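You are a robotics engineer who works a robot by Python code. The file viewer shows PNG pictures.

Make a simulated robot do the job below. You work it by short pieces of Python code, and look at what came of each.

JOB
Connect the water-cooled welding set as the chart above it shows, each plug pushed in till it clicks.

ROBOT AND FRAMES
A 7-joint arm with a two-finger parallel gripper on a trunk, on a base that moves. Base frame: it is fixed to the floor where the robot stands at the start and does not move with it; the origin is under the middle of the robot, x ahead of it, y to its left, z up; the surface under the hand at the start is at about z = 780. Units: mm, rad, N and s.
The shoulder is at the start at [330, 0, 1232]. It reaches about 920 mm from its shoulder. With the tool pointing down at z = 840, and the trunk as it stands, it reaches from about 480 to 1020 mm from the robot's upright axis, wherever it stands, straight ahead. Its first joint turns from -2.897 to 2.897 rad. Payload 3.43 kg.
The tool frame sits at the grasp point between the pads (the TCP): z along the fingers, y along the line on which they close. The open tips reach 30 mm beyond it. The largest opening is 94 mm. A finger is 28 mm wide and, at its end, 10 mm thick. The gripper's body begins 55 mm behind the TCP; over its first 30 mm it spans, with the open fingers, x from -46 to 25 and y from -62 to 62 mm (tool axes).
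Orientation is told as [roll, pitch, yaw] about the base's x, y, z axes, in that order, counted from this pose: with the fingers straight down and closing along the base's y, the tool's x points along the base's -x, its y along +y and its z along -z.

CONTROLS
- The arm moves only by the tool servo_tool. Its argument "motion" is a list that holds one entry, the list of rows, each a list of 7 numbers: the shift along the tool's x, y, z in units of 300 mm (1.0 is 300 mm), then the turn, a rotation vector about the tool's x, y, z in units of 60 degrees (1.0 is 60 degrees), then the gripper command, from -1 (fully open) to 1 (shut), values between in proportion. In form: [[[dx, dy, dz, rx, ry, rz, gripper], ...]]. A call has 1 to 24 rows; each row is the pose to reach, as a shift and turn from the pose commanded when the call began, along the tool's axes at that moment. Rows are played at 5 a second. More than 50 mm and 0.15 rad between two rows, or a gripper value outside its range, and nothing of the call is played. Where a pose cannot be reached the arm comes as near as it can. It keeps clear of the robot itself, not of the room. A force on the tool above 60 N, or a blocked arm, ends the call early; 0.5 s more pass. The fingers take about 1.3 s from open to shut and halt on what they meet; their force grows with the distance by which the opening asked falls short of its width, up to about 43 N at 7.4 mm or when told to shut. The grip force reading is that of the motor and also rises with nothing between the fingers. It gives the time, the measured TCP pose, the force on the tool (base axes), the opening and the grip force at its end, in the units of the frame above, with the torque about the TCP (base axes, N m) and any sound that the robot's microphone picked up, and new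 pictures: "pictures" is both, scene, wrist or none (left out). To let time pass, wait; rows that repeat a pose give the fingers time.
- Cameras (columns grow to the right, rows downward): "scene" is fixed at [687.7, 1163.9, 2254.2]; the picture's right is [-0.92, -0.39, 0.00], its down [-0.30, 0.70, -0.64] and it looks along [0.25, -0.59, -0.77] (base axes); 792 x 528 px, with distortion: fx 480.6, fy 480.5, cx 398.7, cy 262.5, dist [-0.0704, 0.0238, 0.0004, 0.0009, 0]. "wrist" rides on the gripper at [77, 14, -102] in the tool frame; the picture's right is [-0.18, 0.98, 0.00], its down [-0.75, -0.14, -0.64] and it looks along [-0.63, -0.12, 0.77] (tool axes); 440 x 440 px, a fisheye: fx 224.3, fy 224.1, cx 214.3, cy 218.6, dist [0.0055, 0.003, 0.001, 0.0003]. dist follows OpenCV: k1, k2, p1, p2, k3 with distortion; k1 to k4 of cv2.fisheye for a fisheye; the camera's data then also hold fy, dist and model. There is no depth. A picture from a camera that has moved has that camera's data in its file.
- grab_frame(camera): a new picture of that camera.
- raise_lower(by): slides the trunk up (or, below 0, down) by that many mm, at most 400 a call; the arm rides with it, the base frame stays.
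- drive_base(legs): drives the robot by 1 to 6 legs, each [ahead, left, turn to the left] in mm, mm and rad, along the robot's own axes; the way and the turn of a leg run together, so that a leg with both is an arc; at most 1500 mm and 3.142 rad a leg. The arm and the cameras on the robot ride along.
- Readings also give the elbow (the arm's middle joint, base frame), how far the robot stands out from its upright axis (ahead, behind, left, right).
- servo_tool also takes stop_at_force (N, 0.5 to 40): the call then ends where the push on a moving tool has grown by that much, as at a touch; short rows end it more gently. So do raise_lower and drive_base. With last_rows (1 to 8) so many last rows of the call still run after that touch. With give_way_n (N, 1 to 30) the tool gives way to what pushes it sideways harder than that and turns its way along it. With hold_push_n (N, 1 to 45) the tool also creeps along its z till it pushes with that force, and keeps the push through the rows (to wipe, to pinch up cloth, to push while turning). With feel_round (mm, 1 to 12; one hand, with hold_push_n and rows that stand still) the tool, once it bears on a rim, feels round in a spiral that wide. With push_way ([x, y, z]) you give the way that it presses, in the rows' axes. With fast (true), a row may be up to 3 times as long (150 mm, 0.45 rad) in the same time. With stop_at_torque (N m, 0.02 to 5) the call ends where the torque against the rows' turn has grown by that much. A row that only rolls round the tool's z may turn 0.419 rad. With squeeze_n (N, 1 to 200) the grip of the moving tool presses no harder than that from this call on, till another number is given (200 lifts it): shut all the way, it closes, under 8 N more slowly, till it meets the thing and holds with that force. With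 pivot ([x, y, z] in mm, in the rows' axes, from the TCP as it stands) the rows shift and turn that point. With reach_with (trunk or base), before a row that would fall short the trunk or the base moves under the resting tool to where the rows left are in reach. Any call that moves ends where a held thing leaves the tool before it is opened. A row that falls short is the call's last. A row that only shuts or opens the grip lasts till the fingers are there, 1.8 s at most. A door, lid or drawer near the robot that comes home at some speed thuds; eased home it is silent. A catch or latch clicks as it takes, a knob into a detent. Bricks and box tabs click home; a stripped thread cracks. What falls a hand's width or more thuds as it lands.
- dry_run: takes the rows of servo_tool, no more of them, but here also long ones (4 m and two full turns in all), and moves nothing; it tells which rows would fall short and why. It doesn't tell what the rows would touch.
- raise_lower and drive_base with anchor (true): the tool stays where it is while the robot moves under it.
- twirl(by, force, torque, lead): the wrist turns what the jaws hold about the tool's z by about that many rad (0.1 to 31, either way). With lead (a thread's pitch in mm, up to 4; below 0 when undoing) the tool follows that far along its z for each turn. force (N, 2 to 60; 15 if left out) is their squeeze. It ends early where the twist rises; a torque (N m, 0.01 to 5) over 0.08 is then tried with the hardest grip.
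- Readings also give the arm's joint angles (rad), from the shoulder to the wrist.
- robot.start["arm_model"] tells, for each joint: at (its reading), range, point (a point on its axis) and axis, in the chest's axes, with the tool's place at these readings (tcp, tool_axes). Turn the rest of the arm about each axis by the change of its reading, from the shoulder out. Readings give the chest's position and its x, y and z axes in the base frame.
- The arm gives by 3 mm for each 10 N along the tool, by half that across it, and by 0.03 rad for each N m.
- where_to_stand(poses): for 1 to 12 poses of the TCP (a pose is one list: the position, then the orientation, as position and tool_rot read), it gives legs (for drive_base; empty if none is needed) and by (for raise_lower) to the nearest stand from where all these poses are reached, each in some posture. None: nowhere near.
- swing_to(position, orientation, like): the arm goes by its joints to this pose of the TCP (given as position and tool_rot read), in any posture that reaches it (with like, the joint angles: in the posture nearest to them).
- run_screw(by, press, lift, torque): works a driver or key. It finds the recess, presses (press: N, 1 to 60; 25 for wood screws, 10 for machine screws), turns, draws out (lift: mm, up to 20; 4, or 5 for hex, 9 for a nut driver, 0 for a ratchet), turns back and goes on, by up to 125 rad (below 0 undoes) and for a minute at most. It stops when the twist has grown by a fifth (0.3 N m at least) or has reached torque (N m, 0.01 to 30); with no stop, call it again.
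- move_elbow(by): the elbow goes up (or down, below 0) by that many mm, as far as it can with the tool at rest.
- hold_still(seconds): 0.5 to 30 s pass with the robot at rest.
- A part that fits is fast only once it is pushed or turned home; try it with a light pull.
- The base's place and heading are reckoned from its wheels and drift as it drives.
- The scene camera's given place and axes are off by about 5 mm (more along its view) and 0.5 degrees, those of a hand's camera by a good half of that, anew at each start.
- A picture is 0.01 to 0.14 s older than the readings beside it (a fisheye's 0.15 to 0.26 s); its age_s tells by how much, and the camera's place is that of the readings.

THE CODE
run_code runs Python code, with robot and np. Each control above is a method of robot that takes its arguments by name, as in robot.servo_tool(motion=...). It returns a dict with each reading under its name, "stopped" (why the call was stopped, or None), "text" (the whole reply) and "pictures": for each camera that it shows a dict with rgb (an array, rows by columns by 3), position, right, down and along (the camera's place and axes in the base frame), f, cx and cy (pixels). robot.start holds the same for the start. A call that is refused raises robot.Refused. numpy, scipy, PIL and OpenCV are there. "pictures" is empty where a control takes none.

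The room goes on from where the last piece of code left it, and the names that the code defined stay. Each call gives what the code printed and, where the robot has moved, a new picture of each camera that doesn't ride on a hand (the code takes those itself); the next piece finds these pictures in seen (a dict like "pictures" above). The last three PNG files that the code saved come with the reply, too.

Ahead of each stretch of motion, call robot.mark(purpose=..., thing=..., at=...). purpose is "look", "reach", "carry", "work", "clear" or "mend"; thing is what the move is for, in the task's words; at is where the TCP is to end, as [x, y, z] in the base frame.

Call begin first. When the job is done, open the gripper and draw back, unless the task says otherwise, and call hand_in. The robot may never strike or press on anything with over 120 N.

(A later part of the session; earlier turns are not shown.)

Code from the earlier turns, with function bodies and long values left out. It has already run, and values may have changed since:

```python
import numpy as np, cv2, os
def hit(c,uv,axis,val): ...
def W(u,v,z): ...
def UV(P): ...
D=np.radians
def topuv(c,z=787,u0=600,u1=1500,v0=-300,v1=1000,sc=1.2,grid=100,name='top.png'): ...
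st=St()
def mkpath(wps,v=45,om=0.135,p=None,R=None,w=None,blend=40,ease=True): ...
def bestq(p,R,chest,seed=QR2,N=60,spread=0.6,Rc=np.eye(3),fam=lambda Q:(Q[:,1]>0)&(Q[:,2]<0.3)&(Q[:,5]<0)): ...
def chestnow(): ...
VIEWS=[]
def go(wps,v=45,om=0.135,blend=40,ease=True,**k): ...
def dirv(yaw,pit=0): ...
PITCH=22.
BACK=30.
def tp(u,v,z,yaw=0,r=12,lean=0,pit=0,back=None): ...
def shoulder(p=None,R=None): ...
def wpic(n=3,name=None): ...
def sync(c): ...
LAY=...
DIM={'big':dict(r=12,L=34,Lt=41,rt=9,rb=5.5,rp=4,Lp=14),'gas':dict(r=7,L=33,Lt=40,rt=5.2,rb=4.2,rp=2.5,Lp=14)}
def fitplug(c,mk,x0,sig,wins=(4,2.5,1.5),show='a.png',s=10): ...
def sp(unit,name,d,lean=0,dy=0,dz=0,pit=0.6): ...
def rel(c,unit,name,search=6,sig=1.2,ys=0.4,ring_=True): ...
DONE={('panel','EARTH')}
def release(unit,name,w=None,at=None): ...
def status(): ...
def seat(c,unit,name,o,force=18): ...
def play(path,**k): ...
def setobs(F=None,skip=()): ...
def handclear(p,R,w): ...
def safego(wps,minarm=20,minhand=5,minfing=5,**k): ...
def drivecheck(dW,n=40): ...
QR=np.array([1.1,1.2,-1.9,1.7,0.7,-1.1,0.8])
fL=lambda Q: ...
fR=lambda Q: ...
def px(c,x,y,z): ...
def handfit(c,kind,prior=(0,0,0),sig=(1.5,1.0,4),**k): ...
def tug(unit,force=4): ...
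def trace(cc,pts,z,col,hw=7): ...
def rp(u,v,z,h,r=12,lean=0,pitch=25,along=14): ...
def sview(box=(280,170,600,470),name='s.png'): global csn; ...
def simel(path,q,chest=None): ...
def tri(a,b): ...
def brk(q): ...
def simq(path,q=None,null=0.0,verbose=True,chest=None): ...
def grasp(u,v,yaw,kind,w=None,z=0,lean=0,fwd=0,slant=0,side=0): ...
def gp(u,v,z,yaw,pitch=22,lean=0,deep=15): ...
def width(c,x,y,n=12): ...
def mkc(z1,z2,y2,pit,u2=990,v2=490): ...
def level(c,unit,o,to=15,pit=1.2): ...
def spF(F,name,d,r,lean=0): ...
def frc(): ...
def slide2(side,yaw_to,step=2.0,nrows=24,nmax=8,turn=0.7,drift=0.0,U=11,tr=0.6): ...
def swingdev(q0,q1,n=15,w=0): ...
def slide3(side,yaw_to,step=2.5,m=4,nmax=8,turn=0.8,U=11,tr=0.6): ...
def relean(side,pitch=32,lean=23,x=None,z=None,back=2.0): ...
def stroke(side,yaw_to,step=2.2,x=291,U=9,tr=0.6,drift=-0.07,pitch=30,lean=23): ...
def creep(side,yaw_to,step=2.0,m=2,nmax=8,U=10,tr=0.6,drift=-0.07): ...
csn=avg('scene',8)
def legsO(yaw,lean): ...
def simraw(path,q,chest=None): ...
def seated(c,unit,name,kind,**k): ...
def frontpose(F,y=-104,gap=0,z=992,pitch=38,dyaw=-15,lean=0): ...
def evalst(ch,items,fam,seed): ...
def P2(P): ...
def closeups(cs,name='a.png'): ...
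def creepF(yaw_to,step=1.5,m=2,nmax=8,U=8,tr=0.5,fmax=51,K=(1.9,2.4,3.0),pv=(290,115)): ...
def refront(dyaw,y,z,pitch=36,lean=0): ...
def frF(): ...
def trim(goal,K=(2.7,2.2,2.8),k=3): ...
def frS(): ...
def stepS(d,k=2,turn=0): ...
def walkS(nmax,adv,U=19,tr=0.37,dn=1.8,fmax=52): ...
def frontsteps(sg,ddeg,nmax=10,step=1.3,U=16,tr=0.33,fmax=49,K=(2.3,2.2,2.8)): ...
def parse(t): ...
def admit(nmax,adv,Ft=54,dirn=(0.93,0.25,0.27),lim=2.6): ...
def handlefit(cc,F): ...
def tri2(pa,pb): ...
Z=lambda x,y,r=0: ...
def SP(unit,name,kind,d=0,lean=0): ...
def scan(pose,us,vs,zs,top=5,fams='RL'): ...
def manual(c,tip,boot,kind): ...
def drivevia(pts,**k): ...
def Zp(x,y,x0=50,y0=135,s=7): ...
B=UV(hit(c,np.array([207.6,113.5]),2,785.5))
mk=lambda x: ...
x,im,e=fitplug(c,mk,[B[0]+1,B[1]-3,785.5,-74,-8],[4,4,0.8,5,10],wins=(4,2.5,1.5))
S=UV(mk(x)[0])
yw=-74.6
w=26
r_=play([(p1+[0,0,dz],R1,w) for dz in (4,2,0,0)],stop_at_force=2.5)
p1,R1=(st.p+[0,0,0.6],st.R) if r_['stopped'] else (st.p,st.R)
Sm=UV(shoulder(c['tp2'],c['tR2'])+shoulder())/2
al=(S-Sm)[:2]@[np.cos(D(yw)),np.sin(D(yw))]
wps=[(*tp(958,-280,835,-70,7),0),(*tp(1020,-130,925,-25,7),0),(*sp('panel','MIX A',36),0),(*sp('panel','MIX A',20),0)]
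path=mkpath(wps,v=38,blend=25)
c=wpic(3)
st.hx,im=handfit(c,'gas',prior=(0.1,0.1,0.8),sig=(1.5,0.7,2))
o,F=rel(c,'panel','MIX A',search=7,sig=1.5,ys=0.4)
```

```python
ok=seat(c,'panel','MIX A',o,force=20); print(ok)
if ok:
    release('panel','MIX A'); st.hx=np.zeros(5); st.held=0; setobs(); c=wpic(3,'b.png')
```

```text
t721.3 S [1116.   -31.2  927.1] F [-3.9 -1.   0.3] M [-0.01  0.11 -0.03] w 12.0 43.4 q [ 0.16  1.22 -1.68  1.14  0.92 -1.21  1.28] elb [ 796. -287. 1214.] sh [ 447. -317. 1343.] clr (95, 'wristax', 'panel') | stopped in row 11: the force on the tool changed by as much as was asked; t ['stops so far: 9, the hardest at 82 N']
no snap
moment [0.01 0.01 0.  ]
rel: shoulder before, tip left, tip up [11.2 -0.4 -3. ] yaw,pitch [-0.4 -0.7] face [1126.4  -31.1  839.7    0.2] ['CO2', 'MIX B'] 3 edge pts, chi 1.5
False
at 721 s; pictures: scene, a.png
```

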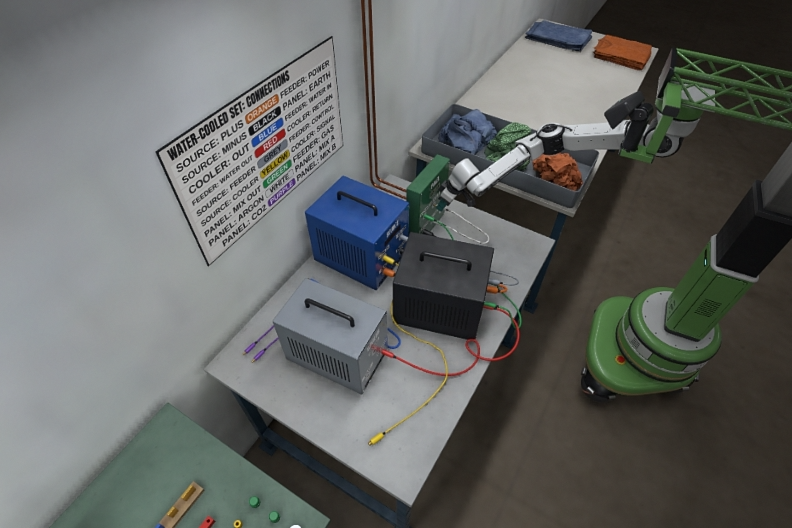

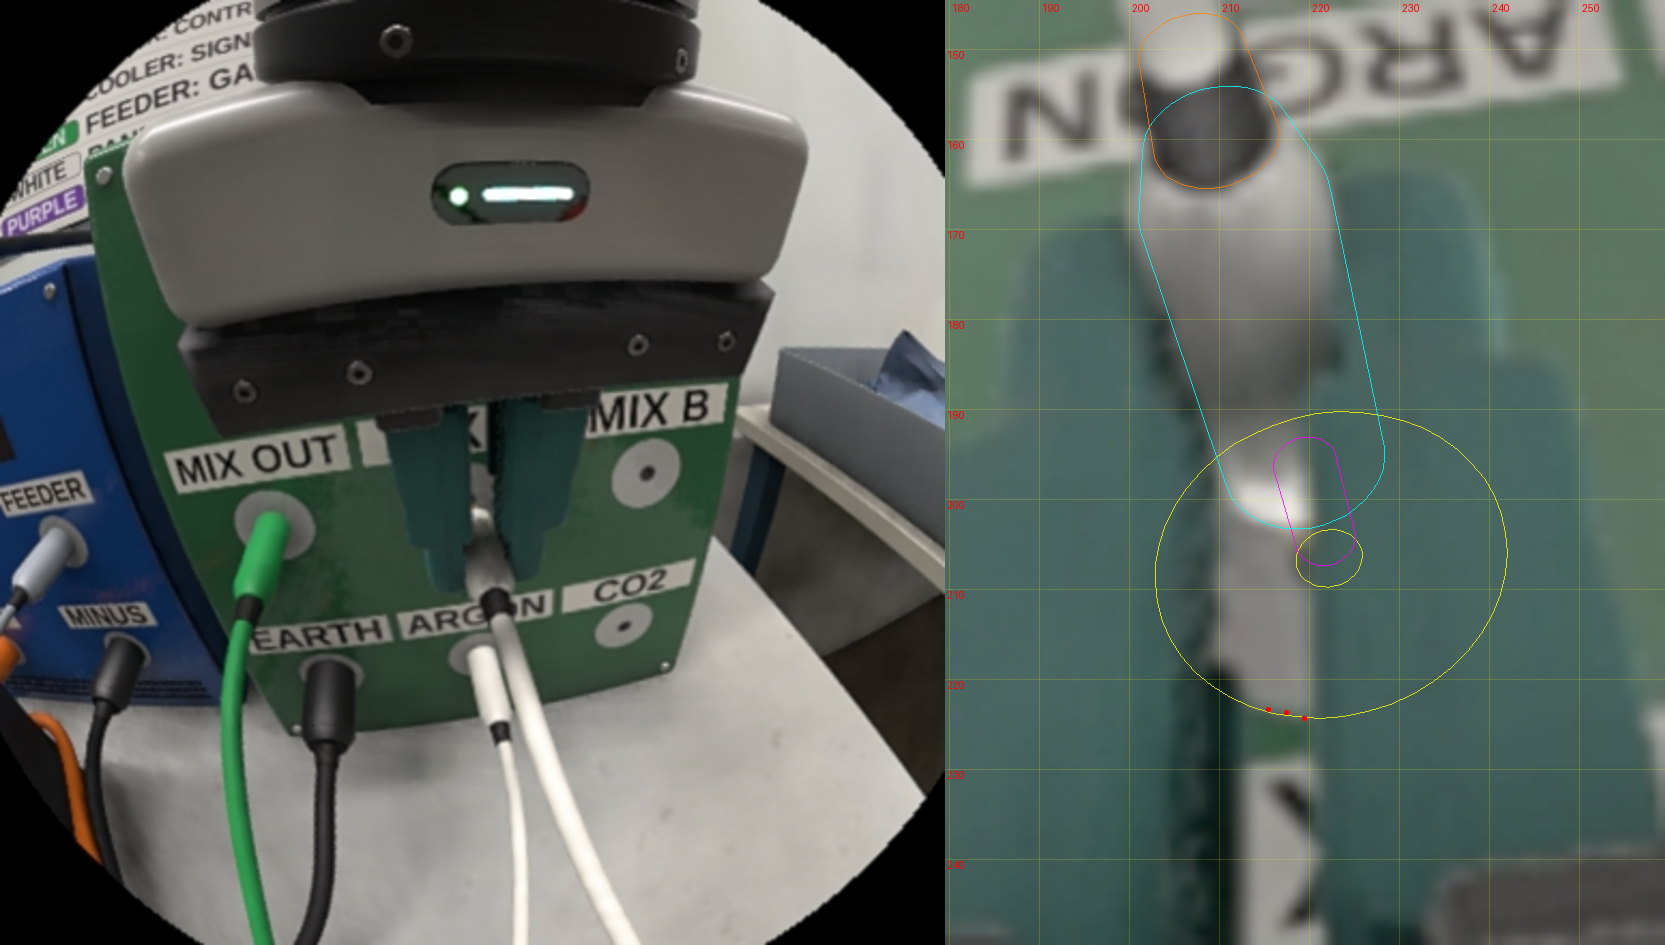

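```python
a=dirv(0.1); b=dirv(90.1); p=st.p+b*0.3+[0,0,2.3]
r=play([(p-a*1.5,st.R,0),(p-a*1.0,st.R,0)]+[(p+a*d+[0,0,0.03*d],st.R,0) for d in np.arange(1,21,2.)],stop_at_force=18); st.snap='snap' in r['text']; print(st.snap)
if st.snap: f=tug('panel')
c=wpic(3); o,F=rel(c,'panel','MIX A',search=7,sig=2,ys=0.4)
```

```text
t724.1 S [1127.4  -30.4  930.9] F [ 2.6  0.4 -2.3] M [-0.02 -0.11 -0.02] w 12.0 43.1 q [ 0.13  1.22 -1.66  1.08  0.91 -1.19  1.26] elb [ 793. -281. 1215.] sh [ 447. -317. 1343.] clr (89, 'wristax', 'panel') | stopped in row 11: the force on the tool changed by as much as was asked; t ['heard: snap', 'stops so far: 9, the hardest at 82 N']
True
t724.9 S [1127.4  -30.5  930.9] F [ 9.5  0.1 -1.6] M [ 0.05 -0.19  0.02] w 12.0 43.2 q [ 0.14  1.22 -1.66  1.1   0.9  -1.18  1.26] elb [ 795. -286. 1211.] sh [ 447. -317. 1343.] clr (90, 'wristax', 'panel') |  ['mean force: [9.05, -0.36, -2.55]', 'stops so far: 9, the hardest at 82 N']
   pull 9.0 N, hand moved 0.3
rel: shoulder before, tip left, tip up [-1.2  0.3  0.4] yaw,pitch [-0.3  0.7] face [1125.9  -29.7  838.4    0.2] ['CO2', 'MIX B'] 4 edge pts, chi 3.5
at 725 s; pictures: scene, a.png
```

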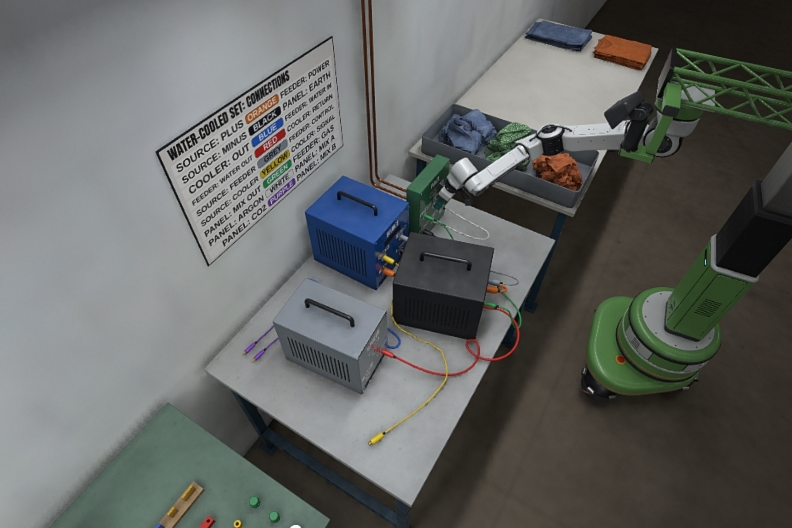

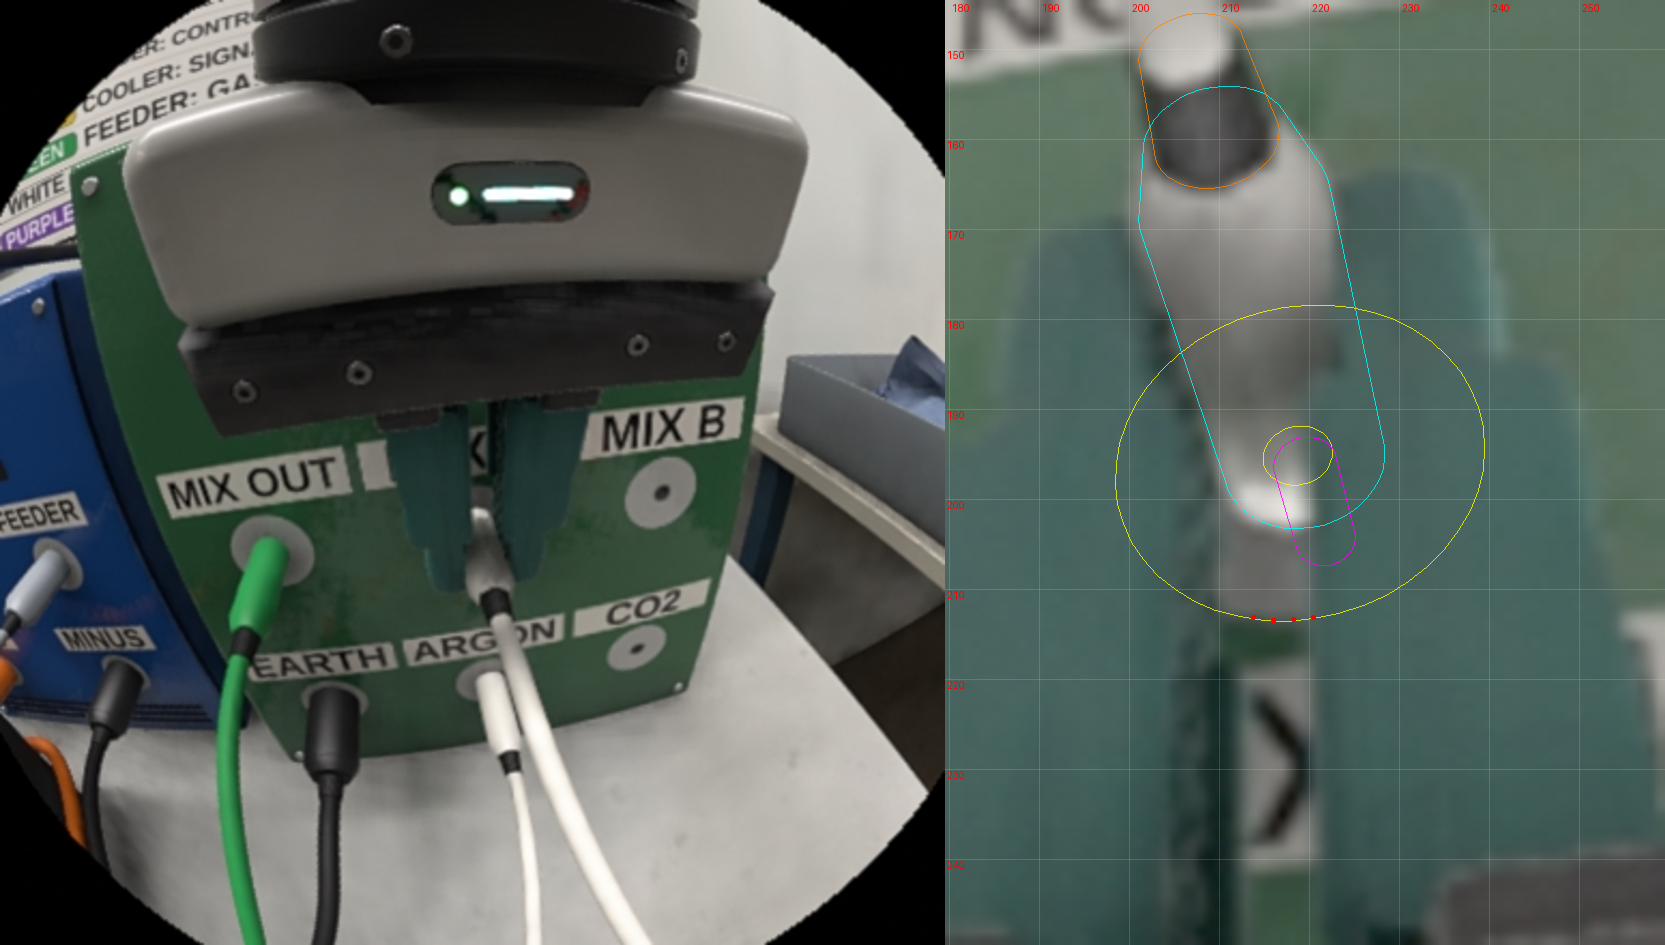

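```python
release('panel','MIX A'); st.hx=np.zeros(5); st.held=0; setobs()
LP=np.array([px(VIEWS[117],x,y,784)[:2] for x,y in ((440,775),(380,845),(320,905),(286,955),(283,990),(305,1015),(340,1022),(375,1008),(420,955),(470,880),(510,790))]); print(LP.round().tolist())
res=[]
for i in range(3,9):
    t=LP[i+1]-LP[i-1]; h=np.degrees(np.arctan2(t[1],t[0]))
    for yw in (h,h+180):
        yw=(yw+180)%360-180
        for dy in (-15,0,15):
            for pit in (0,10,20,30,40):
                for ln in (-20,-10,0,10,20):
                    p,R=rp(LP[i][0],LP[i][1],784,yw+dy+180,4,ln,pit,0); hc=handclear(p,R,24); res.append((min(v[0] for v in hc.values()),i,round(yw+dy),dy,pit,ln,hc))
res.sort(key=lambda r:-r[0])
for r_ in res[:14]: print(r_)
print([r_ for r_ in res if r_[5]==0 and r_[3]==0][:6])
```

```text
t726.6 S [1127.3  -30.5  931.4] F [-0.1  0.2  0.5] M [ 0.01  0.01 -0.01] w 28.6 0.1 q [ 0.14  1.21 -1.66  1.1   0.9  -1.18  1.26] elb [ 795. -286. 1211.] sh [ 447. -317. 1343.] clr (90, 'wristax', 'panel') |  ['mean force: [-0.6, -0.6, -0.52]', 'stops so far: 9, the hardest at 82 N']
[[1160.0, 514.0], [1078.0, 526.0], [1020.0, 538.0], [982.0, 540.0], [963.0, 532.0], [956.0, 518.0], [961.0, 502.0], [975.0, 490.0], [1015.0, 480.0], [1077.0, 469.0], [1171.0, 464.0]]
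(16, 4, 25, -15, 40, 0, {'body': (17, 'pRETURN'), 'cam': (76, 'feeder'), 'fing': (16, 'cooler')})
(16, 4, 40, 0, 40, -20, {'body': (20, 'feeder'), 'cam': (39, 'feeder'), 'fing': (16, 'cooler')})
(14, 4, 25, -15, 40, 10, {'body': (14, 'feeder'), 'cam': (68, 'feeder'), 'fing': (16, 'cooler')})
(14, 4, 40, 0, 30, -10, {'body': (16, 'pRETURN'), 'cam': (46, 'feeder'), 'fing': (14, 'cooler')})
(14, 7, -7, 15, 40, -10, {'body': (14, 'pRETURN'), 'cam': (95, 'pRETURN'), 'fing': (26, 'cooler')})
(13, 4, 25, -15, 30, 10, {'body': (15, 'feeder'), 'cam': (66, 'feeder'), 'fing': (13, 'cooler')})
(13, 4, 25, -15, 40, -10, {'body': (13, 'pRETURN'), 'cam': (82, 'feeder'), 'fing': (15, 'cooler')})
(12, 4, 25, -15, 40, -20, {'body': (12, 'pRETURN'), 'cam': (84, 'feeder'), 'fing': (14, 'cooler')})
(12, 4, 40, 0, 30, -20, {'body': (15, 'pRETURN'), 'cam': (52, 'feeder'), 'fing': (12, 'cooler')})
(11, 4, 25, -15, 30, 0, {'body': (11, 'pRETURN'), 'cam': (78, 'feeder'), 'fing': (12, 'cooler')})
(11, 4, 55, 15, 30, -20, {'body': (17, 'feeder'), 'cam': (13, 'feeder'), 'fing': (11, 'cooler')})
(10, 4, 40, 0, 40, -10, {'body': (10, 'feeder'), 'cam': (37, 'feeder'), 'fing': (16, 'cooler')})
(10, 7, -37, -15, 40, 20, {'body': (10, 'cooler'), 'cam': (52, 'pRETURN'), 'fing': (14, 'cooler')})
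(9, 6, -40, 15, 30, 20, {'body': (9, 'cooler'), 'cam': (58, 'pRETURN'), 'fing': (11, 'cooler')})
[(8, 4, 40, 0, 30, 0, {'body': (8, 'feeder'), 'cam': (39, 'feeder'), 'fing': (11, 'cooler')}), (6, 4, 40, 0, 20, 0, {'body': (6, 'cooler'), 'cam': (45, 'feeder'), 'fing': (9, 'cooler')}), (2, 7, -22, 0, 40, 0, {'body': (2, 'cooler'), 'cam': (74, 'pRETURN'), 'fing': (20, 'cooler')}), (1, 4, 40, 0, 40, 0, {'body': (1, 'feeder'), 'cam': (32, 'feeder'), 'fing': (15, 'cooler')}), (-8, 3, 6, 0, 40, 0, {'body': (-3, 'pRETURN'), 'cam': (86, 'pRETURN'), 'fing': (-8, 'cooler')}), (-8, 4, 40, 0, 10, 0, {'body': (-8, 'cooler'), 'cam': (53, 'feeder'), 'fing': (9, 'cooler')})]
at 727 s; pictures: scene
```

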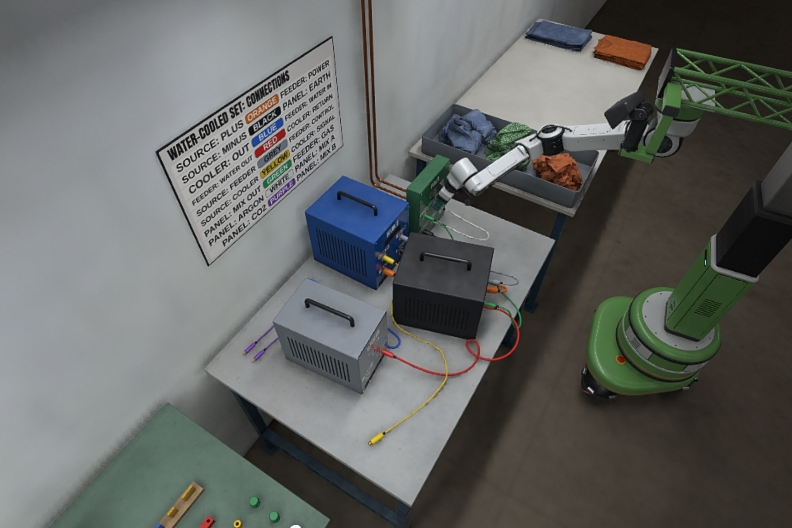

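```python
DONE.add(('cooler','SIGNAL')); setobs()
for ln in (-15,-20,-25,-30): print('OUT',ln,handclear(*SP('cooler','OUT','water',0,ln),14))
for ln in (-30,-35,-40,-45): print('WIN',ln,handclear(*SP('feeder','WATER IN','water',0,ln),14))
DONE.discard(('cooler','SIGNAL')); setobs()
P2_=dict(y=tp(845,850,789,67,9),SIG=SP('cooler','SIGNAL','sig',0),SIG20=SP('cooler','SIGNAL','sig',25),loop=rp(963,532,784,25+180,4,0,40,0),OUT=SP('cooler','OUT','water',0,-24),WIN=SP('feeder','WATER IN','water',0,-38),WIN25=SP('feeder','WATER IN','water',25,-38),bl=tp(1000,860,788,30,8),bl2=tp(760,850,788,90,8))
Rc0=chestnow()[1]; print('stand      ',*['%5s'%k for k in P2_])
for u,v in ((450,500),(400,560),(400,460),(340,560),(340,480),(340,400),(280,480),(280,560)):
    print(u,v,'R  ',*['%5.1f'%bestq(p,R,W(u,v,1345),seed=QR,fam=fR,Rc=Rc0,N=50,spread=0.8)[1] for p,R in P2_.values()])
```

```text
OUT -15 {'body': (1, 'pSIGNAL'), 'cam': (102, 'pSIGNAL'), 'fing': (6, 'cooler')}
OUT -20 {'body': (9, 'cooler'), 'cam': (109, 'pSIGNAL'), 'fing': (6, 'cooler')}
OUT -25 {'body': (9, 'cooler'), 'cam': (115, 'pSIGNAL'), 'fing': (6, 'cooler')}
OUT -30 {'body': (9, 'cooler'), 'cam': (121, 'cooler'), 'fing': (6, 'cooler')}
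WIN -30 {'body': (4, 'pGAS'), 'cam': (102, 'pGAS'), 'fing': (6, 'feeder')}
WIN -35 {'body': (9, 'feeder'), 'cam': (108, 'pGAS'), 'fing': (6, 'feeder')}
WIN -40 {'body': (9, 'feeder'), 'cam': (113, 'pGAS'), 'fing': (6, 'feeder')}
WIN -45 {'body': (9, 'feeder'), 'cam': (118, 'pGAS'), 'fing': (6, 'feeder')}
stand           y   SIG SIG20  loop   OUT   WIN WIN25    bl   bl2
450 500 R     1.6   1.3   1.2   0.4   1.0  -1.0  -1.0   0.5   1.6
400 560 R     1.6   1.5   1.4   0.5   1.0   0.2   0.1   0.5   1.8
400 460 R     1.6   1.4   1.3   0.5   1.0  -1.0  -1.0   0.5   1.8
340 560 R     1.6   1.7   1.6   0.5   1.0   0.7   0.5   0.5   2.1
340 480 R     1.6   1.7   1.5   0.5   1.0   0.4   0.2  -1.0   2.0
340 400 R     1.6   1.7   1.6   0.5   1.1   0.3   0.1  -1.0   2.1
280 480 R     1.6   1.7   1.8   0.5   1.0   1.1   0.8  -1.0   2.2
280 560 R     1.6   1.7   1.9   0.5   1.1   1.4   1.1  -1.0   2.2
at 727 s; pictures: none, as the robot has not moved
```

```python
import inspect
print(LAY); status()
sview((230,120,690,480),'s.png'); topuv(csn,name='top.png'); c=wpic(2,'w.png')
```

```text
{'panel': {'EARTH': (75, 0), 'ARGON': (0, 0), 'CO2': (-75, 0), 'MIX OUT': (75, 90), 'MIX A': (0, 90), 'MIX B': (-75, 90)}, 'source': {'PLUS': (60, 0), 'MINUS': (-60, 0), 'COOLER': (60, 80), 'FEEDER': (-60, 80)}, 'feeder': {'WATER IN': (75, 0), 'WATER OUT': (0, 0), 'POWER': (-75, 0), 'GAS': (50, 80), 'CONTROL': (-50, 80)}, 'cooler': {'OUT': (50, 0), 'RETURN': (-50, 0), 'SIGNAL': (0, 80)}}
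t726.6 S [1127.3  -30.5  931.4] F [-0.1  0.2  0.5] M [ 0.01  0.01 -0.01] w 28.6 0.1 q [ 0.14  1.21 -1.66  1.1   0.9  -1.18  1.26] elb [ 795. -286. 1211.] sh [ 447. -317. 1343.] clr (90, 'wristax', 'panel') |  ['mean force: [-0.6, -0.6, -0.52]', 'stops so far: 9, the hardest at 82 N']
at 727 s; pictures: s.png, top.png, w.png
```

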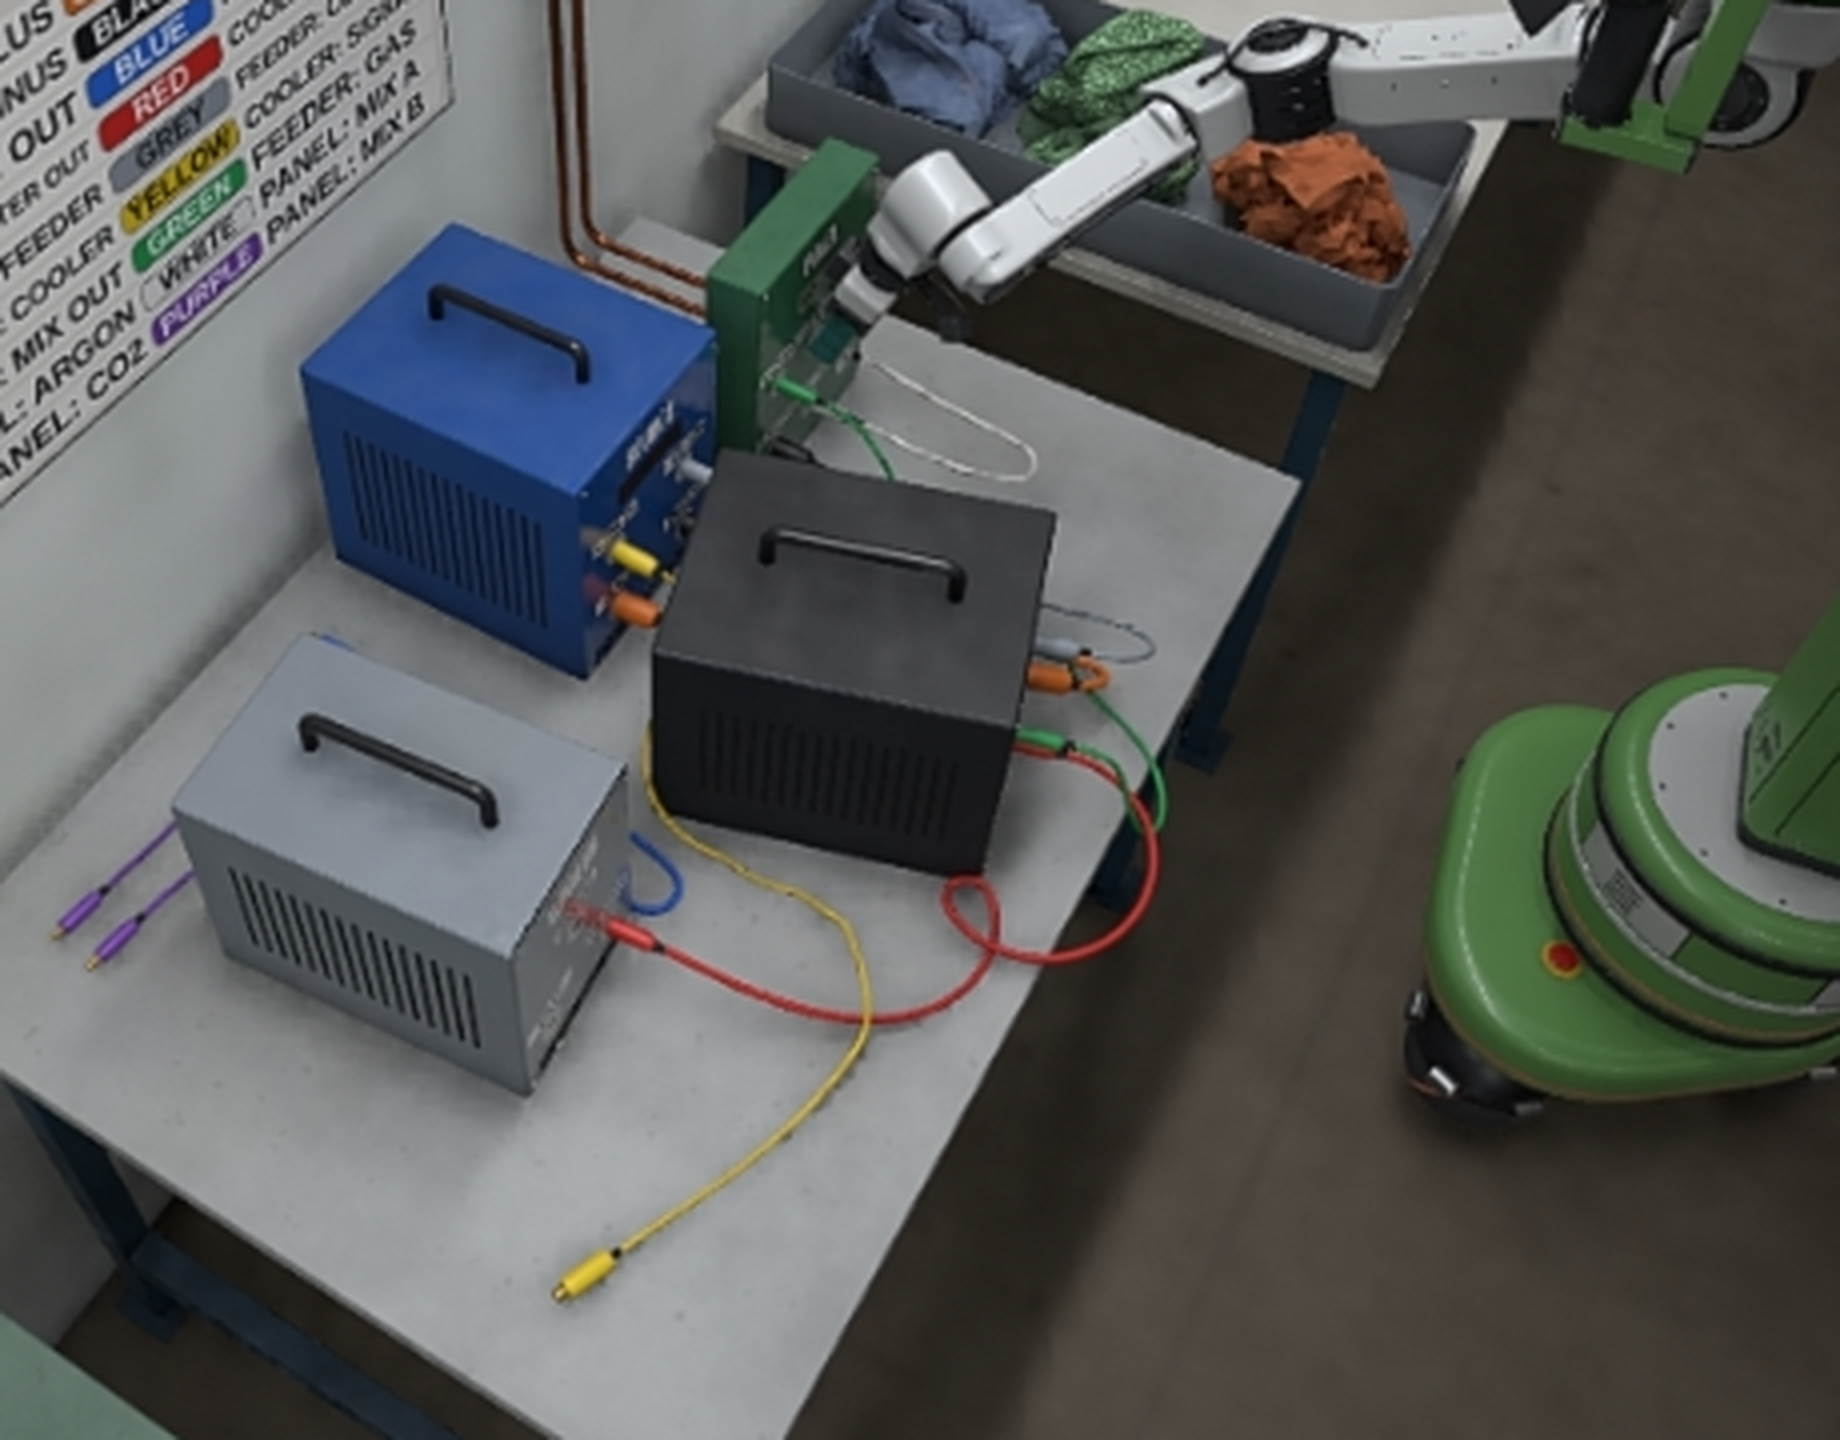

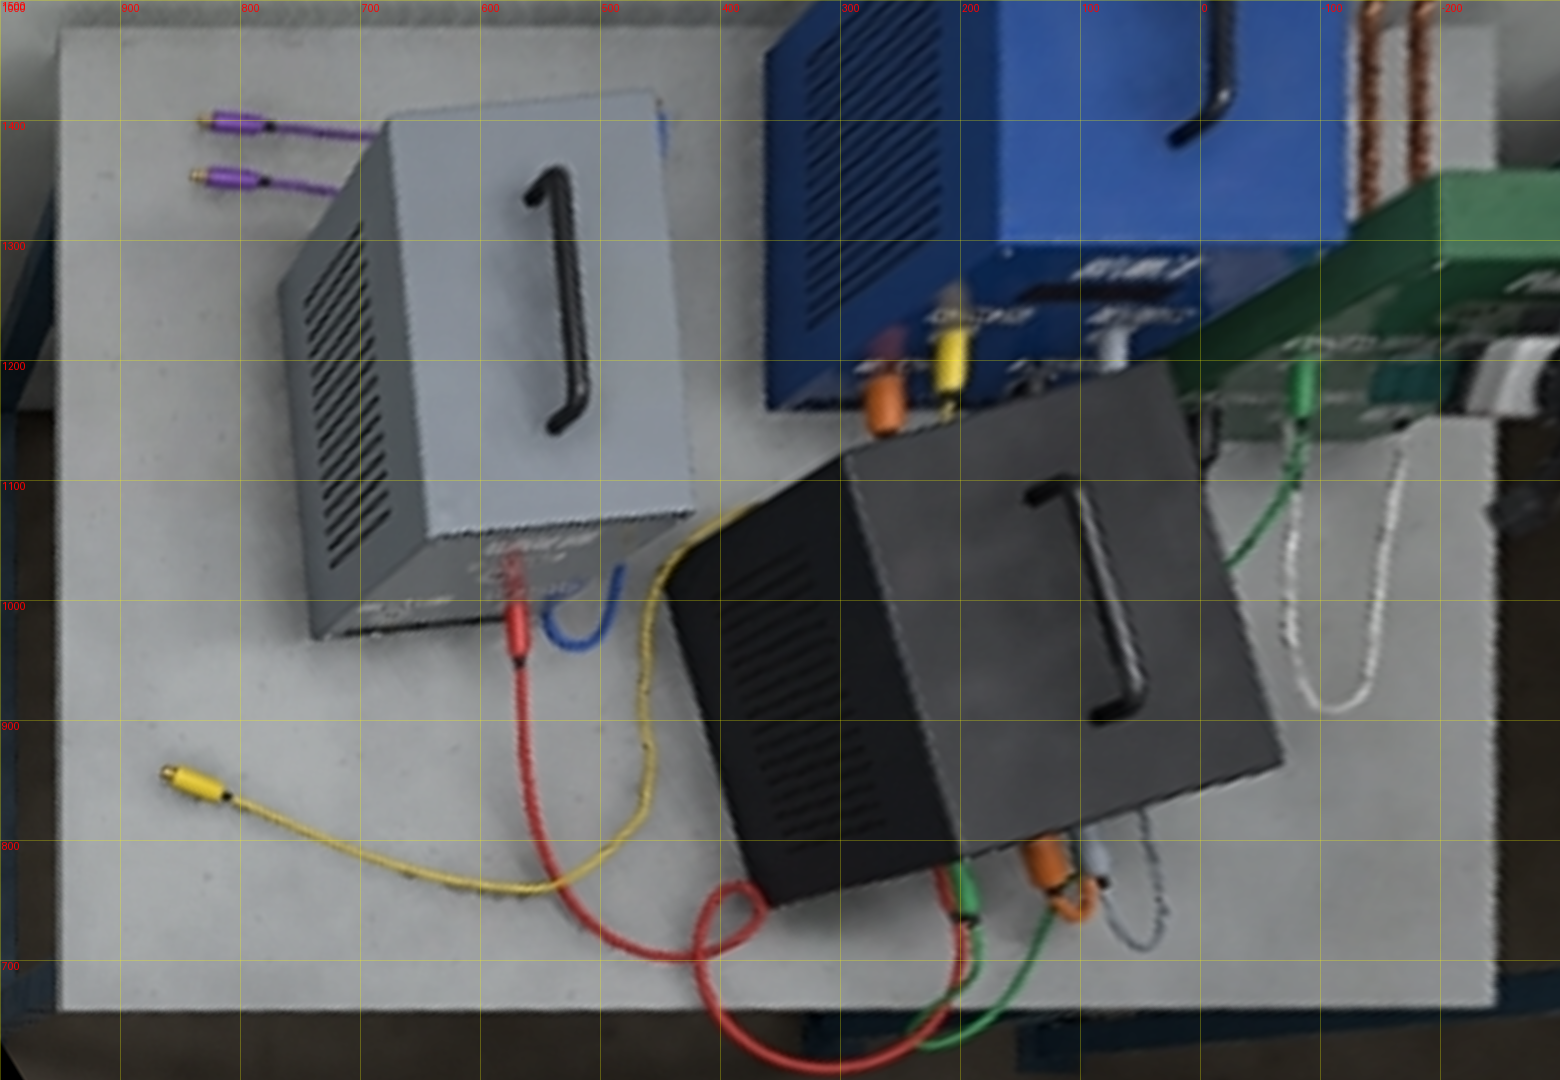

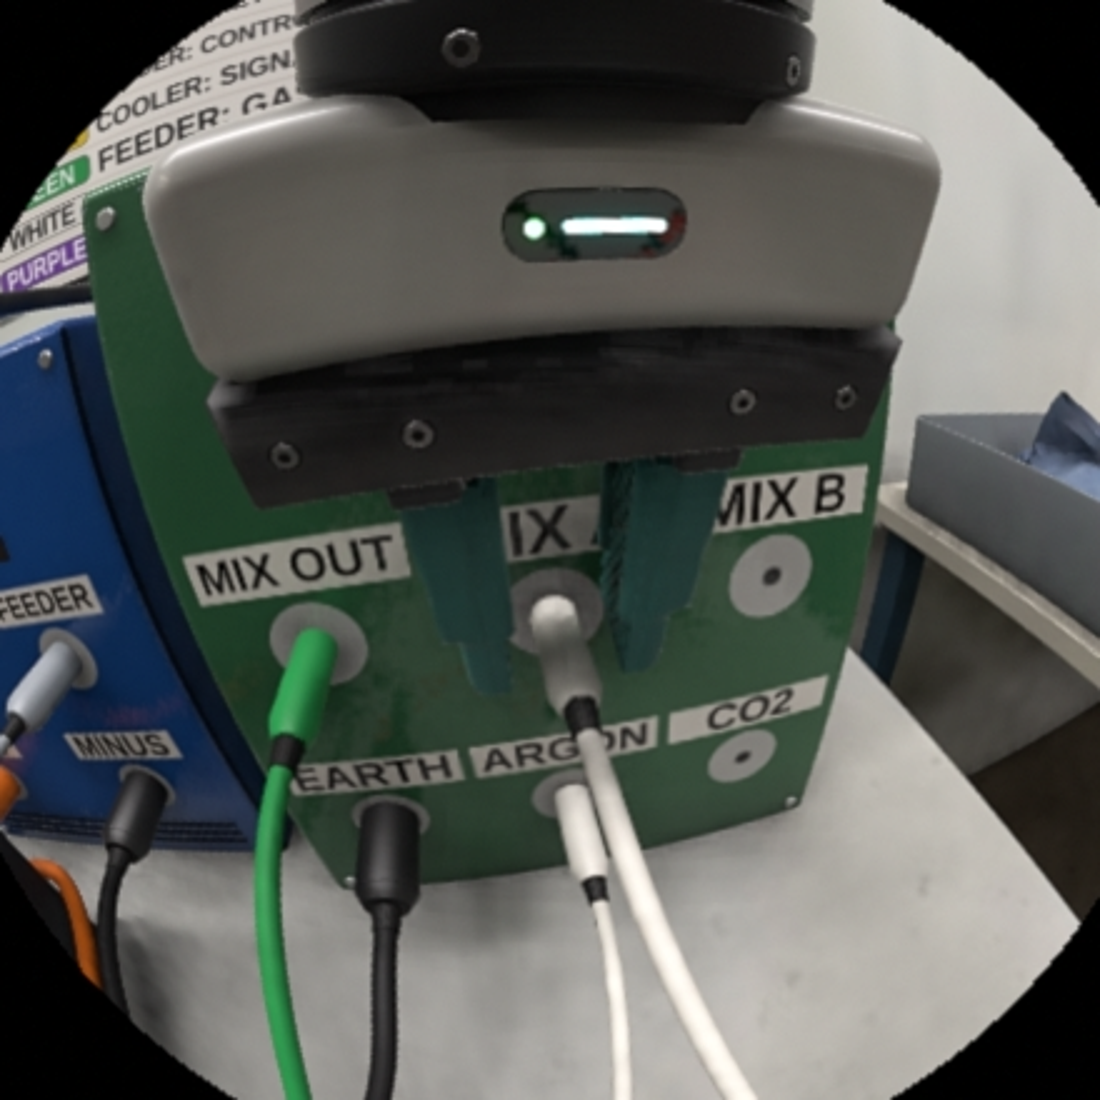

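```python
print(PITCH,BACK,st.r['text'])
setobs()
p0,R0_=st.p,st.R
back=(p0-R0_@[0,0,55],R0_,30)
shn=W(310,560,1343); ch=chestnow()[0]; dW=shn-ch; dW[2]=0
hov=tp(845,850,788+62,67,9)
print(UV(hov[0]), UV(hov[0]-dW))
for yaw,(u,v,z) in [(30,(930,-150,1150)),(45,(930,-110,1150)),(60,(930,-80,1150))]:
    R=tp(0,0,0,yaw,9)[1]
    path=mkpath([back,(W(1000,-60,1060),tp(0,0,0,yaw*0.3,9)[1],30),(W(u,v,z),R,30)])
    q=simq(path); print(st.sim, st.brk)
    qq=q if isinstance(q,np.ndarray) else None
    print(type(q), q)
```

```text
22.0 30.0 time_s: 726.6
position: [1093.9, -163.5, 958.5]
tool_rot: [0.004, -0.4, -0.117]
contact_force: [-0.1, 0.2, 0.5]
mean force: [-0.6, -0.6, -0.52]
ft_torque: [0.01, 0.01, -0.01]
grip_width: 28.6
finger_force: 0.1
joint angles: [0.143, 1.213, -1.665, 1.1, 0.897, -1.182, 1.264]
elbow: [765.2, -382.4, 1211.0]
joints allow a turn about the tool's z of: [2.094, -4.363]
trunk travel left (down, up): [-539.0, 71.0]
robot x, y, heading: [83.2, -379.4, 0.014]
stands out: [1038.0, 450.0, 305.0, 323.0]
chest position: [415.5, -373.9, 1343.4]
chest axes: [[0.9999, 0.016, -0.0002], [-0.016, 0.9999, 0.0], [0.0002, 0.0, 1.0]]
stops so far: 9, the hardest at 82 N
[833.27806615 822.3848544  875.6       ] [970.26019815 -54.84604229 875.6       ]
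8 rows; end q [ 0.79  1.41 -1.54  2.22  1.13 -1.49  1.02] elb [ 760. -511. 1284.] arm (110, 'panel', 'wristax', 0) hand (19, 'panel', 'body', 0) fing (11, 'pMIX A', 0) margin (0.34, 'j4', 7) err 0.0
(110, 19, 0.34, np.float64(4.685539700309832e-13), 11) 201
<class 'numpy.ndarray'> [ 0.78792995  1.40621576 -1.54351438  2.22064861  1.12733673 -1.49132101  1.02393045]
9 rows; end q [ 0.72  1.43 -1.54  2.16  1.2  -1.4   0.79] elb [ 774. -489. 1293.] arm (110, 'panel', 'wristax', 0) hand (19, 'panel', 'body', 0) fing (11, 'pMIX A', 0) margin (0.41, 'j4', 8) err 0.0
(110, 19, 0.41, np.float64(5.266365018511276e-13), 11) 201
<class 'numpy.ndarray'> [ 0.71728265  1.43166224 -1.54146476  2.1573293   1.20037806 -1.39819316  0.78826923]
10 rows; end q [ 0.66  1.46 -1.54  2.09  1.3  -1.32  0.52] elb [ 784. -471. 1302.] arm (111, 'panel', 'wristax', 0) hand (19, 'panel', 'body', 0) fing (13, 'pMIX A', 0) margin (0.48, 'j4', 9) err 0.0
(111, 19, 0.48, np.float64(6.138876772152788e-13), 13) 201
<class 'numpy.ndarray'> [ 0.66058508  1.4554853  -1.53520535  2.08559967  1.30021249 -1.32235684  0.51836479]
at 727 s; pictures: none, as the robot has not moved
```

```python
R=tp(0,0,0,55,9)[1]; T=W(935,-80,1150)
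robot.mark(purpose='clear',thing='white plug in PANEL: MIX A',at=[float(x) for x in T])
r=safego([back,(W(1000,-50,1060),tp(0,0,0,15,9)[1],30),(T,R,30)],minfing=5)
drivecheck(dW)
sview((230,120,690,480),'s.png')
```

```text
10 rows; end q [ 0.65  1.45 -1.53  2.08  1.26 -1.35  0.61] elb [ 785. -468. 1299.] arm (110, 'panel', 'wristax', 0) hand (19, 'panel', 'body', 0) fing (11, 'pMIX A', 0) margin (0.48, 'j4', 9) err 0.0
t729.0 S [ 948.4  -55.4 1121.1] F [-0.1 -0.2 -0.2] M [0.04 0.   0.01] w 30.2 0.0 q [ 0.65  1.44 -1.53  2.09  1.26 -1.35  0.62] elb [ 781. -470. 1297.] sh [ 447. -317. 1345.] clr (317, 'wristax', 'panel') |  ['stops so far: 9, the hardest at 82 N']
drive clearance (47, 'fh', 'fing', np.float64(0.38))
at 729 s; pictures: scene, s.png
```

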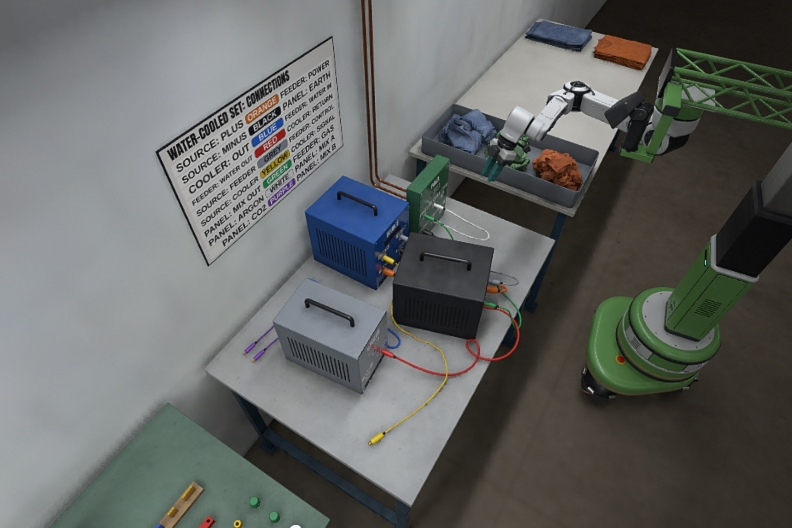

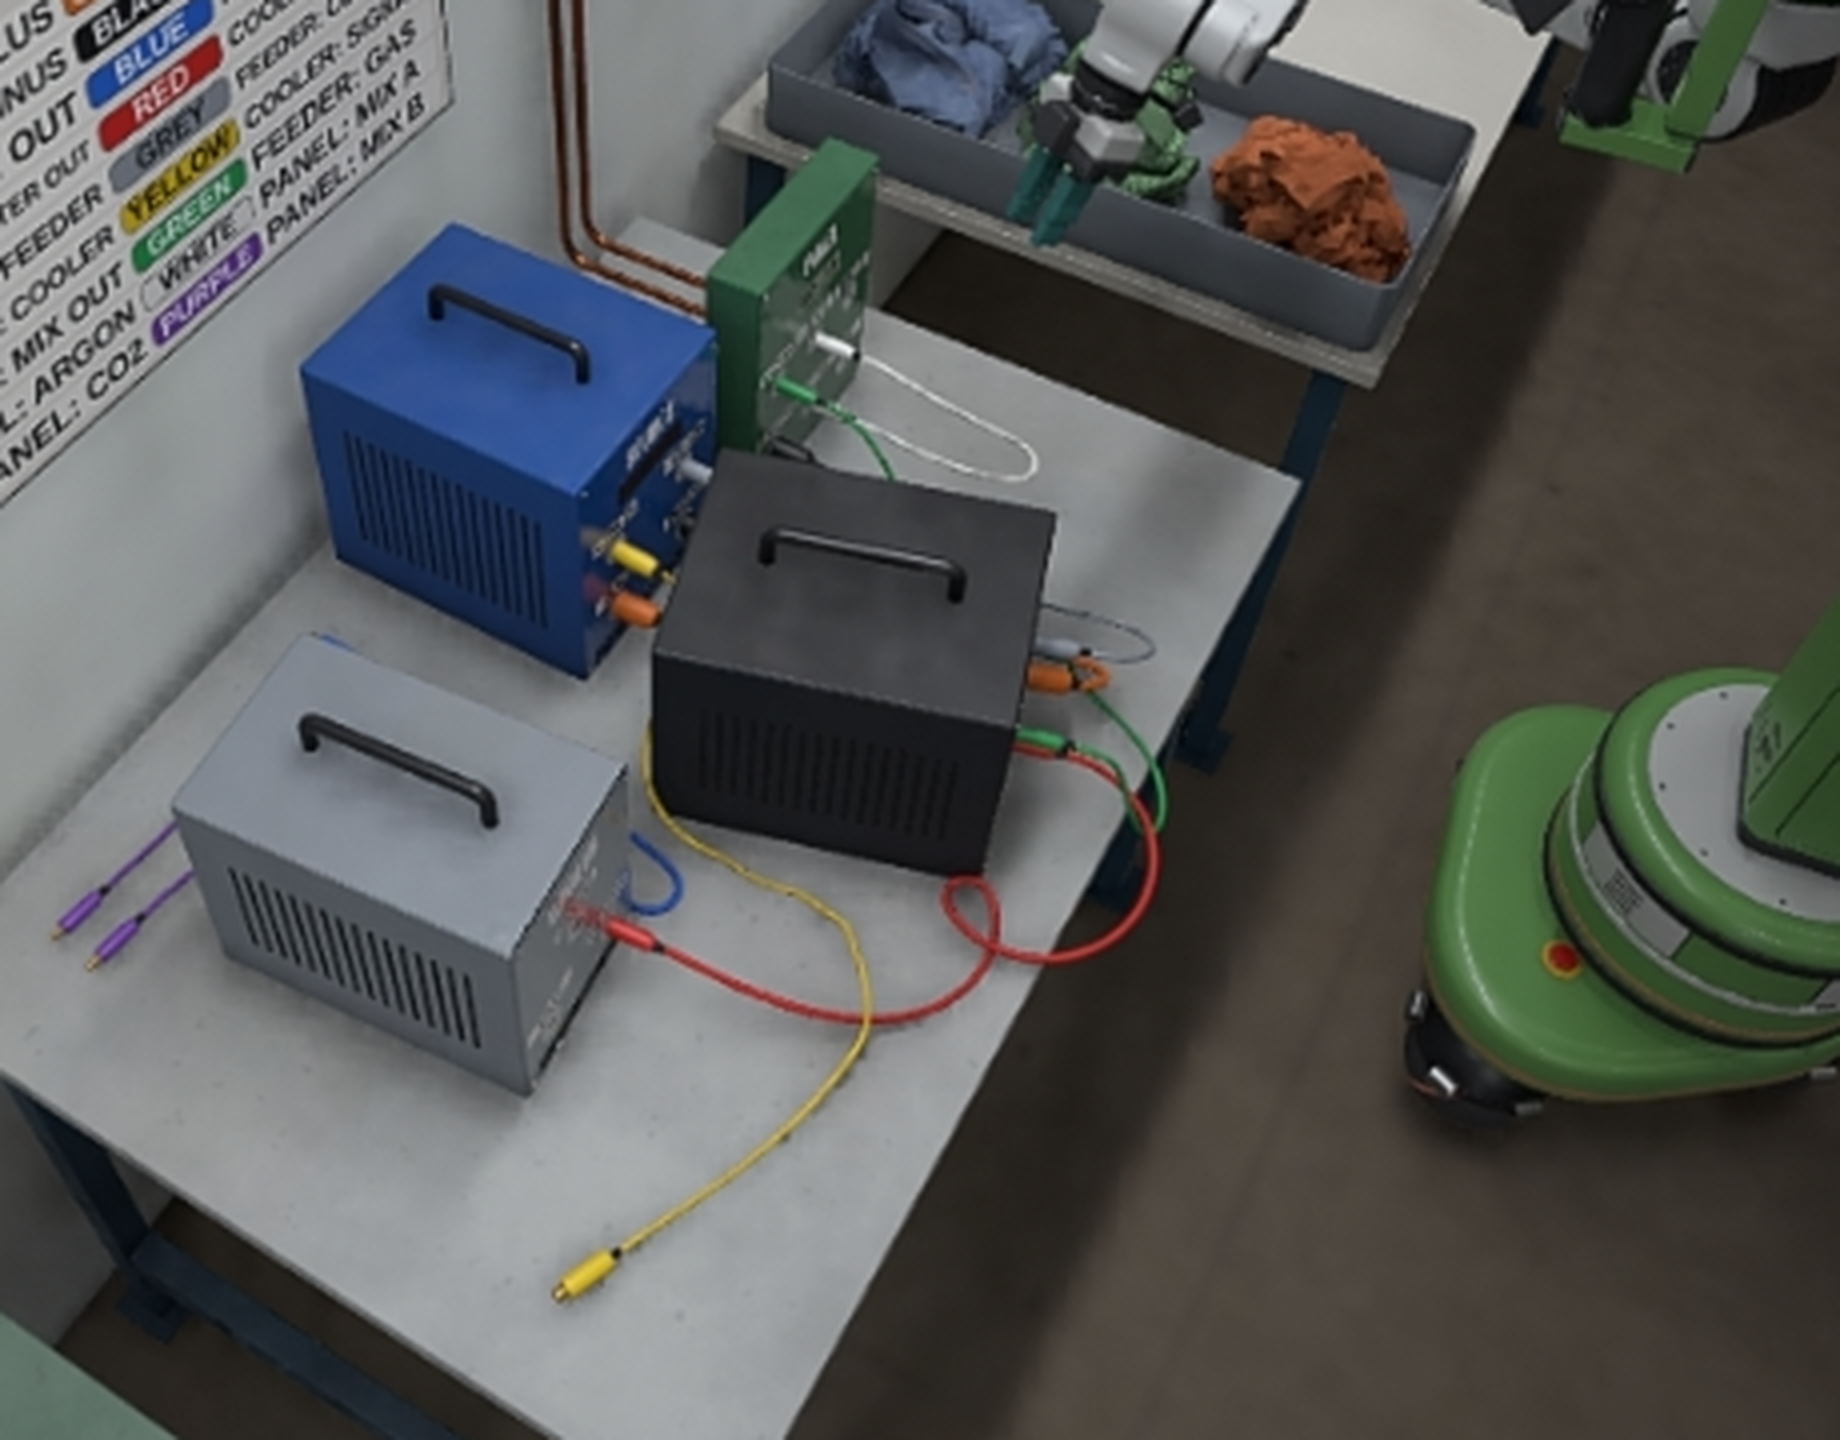

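```python
keep=st.rad
P={'y':tp(845,850,788,67,9),'SIG':SP('cooler','SIGNAL','sig'),'loop':rp(963,532,784,205,4,0,40,0),'OUT':SP('cooler','OUT','water',0,-23),'WIN':SP('feeder','WATER IN','water',0,-36)}
for u,v in [(280,560),(310,560),(310,500),(280,480),(340,620),(280,620)]:
    for z in (1345,1250):
        out=[]
        for k,pp in P.items():
            q,sc,cl,m=bestq(*pp,W(u,v,z),seed=QR,fam=fR,Rc=Rc0,N=40,spread=0.7); out.append((k,round(float(sc),2),int(cl),round(float(m),2)))
        print(u,v,z,out)
```

```text
280 560 1345 [('y', 1.61, 112, 1.0), ('SIG', 1.73, 120, 0.86), ('loop', 0.45, 30, 1.06), ('OUT', 1.04, 72, 0.77), ('WIN', 1.25, 92, 0.5)]
280 560 1250 [('y', 1.61, 112, 0.89), ('SIG', 1.73, 120, 0.73), ('loop', 0.45, 30, 1.14), ('OUT', 1.04, 72, 0.65), ('WIN', 1.31, 90, 0.52)]
310 560 1345 [('y', 1.61, 112, 0.95), ('SIG', 1.73, 120, 0.82), ('loop', 0.45, 30, 1.2), ('OUT', 1.04, 72, 0.7), ('WIN', 0.91, 92, 0.36)]
310 560 1250 [('y', 1.61, 112, 0.76), ('SIG', 1.73, 120, 0.7), ('loop', 0.45, 30, 1.04), ('OUT', 1.04, 72, 0.59), ('WIN', 1.11, 92, 0.44)]
310 500 1345 [('y', 1.61, 112, 0.97), ('SIG', 1.73, 120, 0.74), ('loop', 0.45, 30, 1.21), ('OUT', 1.04, 72, 0.72), ('WIN', 0.78, 92, 0.31)]
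310 500 1250 [('y', 1.61, 112, 0.76), ('SIG', 1.63, 113, 0.7), ('loop', 0.45, 30, 1.03), ('OUT', 1.04, 72, 0.61), ('WIN', 1.02, 78, 0.41)]
280 480 1345 [('y', 1.61, 112, 0.96), ('SIG', 1.73, 120, 0.86), ('loop', 0.45, 30, 1.07), ('OUT', 1.04, 72, 0.64), ('WIN', 1.1, 92, 0.44)]
280 480 1250 [('y', 1.61, 112, 0.95), ('SIG', 1.73, 120, 0.69), ('loop', 0.45, 30, 1.13), ('OUT', 1.04, 72, 0.66), ('WIN', 1.13, 92, 0.45)]
340 620 1345 [('y', 1.61, 112, 0.88), ('SIG', 1.73, 120, 0.76), ('loop', 0.45, 30, 1.16), ('OUT', 1.04, 72, 0.64), ('WIN', 1.09, 92, 0.43)]
340 620 1250 [('y', 1.61, 112, 0.75), ('SIG', 1.73, 120, 0.7), ('loop', 0.45, 30, 0.94), ('OUT', 1.04, 72, 0.57), ('WIN', 1.13, 86, 0.45)]
280 620 1345 [('y', 1.61, 112, 0.98), ('SIG', 1.73, 120, 0.83), ('loop', 0.45, 30, 1.0), ('OUT', 1.04, 72, 0.77), ('WIN', 1.32, 92, 0.85)]
280 620 1250 [('y', 1.61, 112, 0.84), ('SIG', 1.73, 120, 0.81), ('loop', 0.45, 30, 1.05), ('OUT', 1.04, 72, 0.65), ('WIN', 1.32, 92, 0.59)]
at 729 s; pictures: none, as the robot has not moved
```

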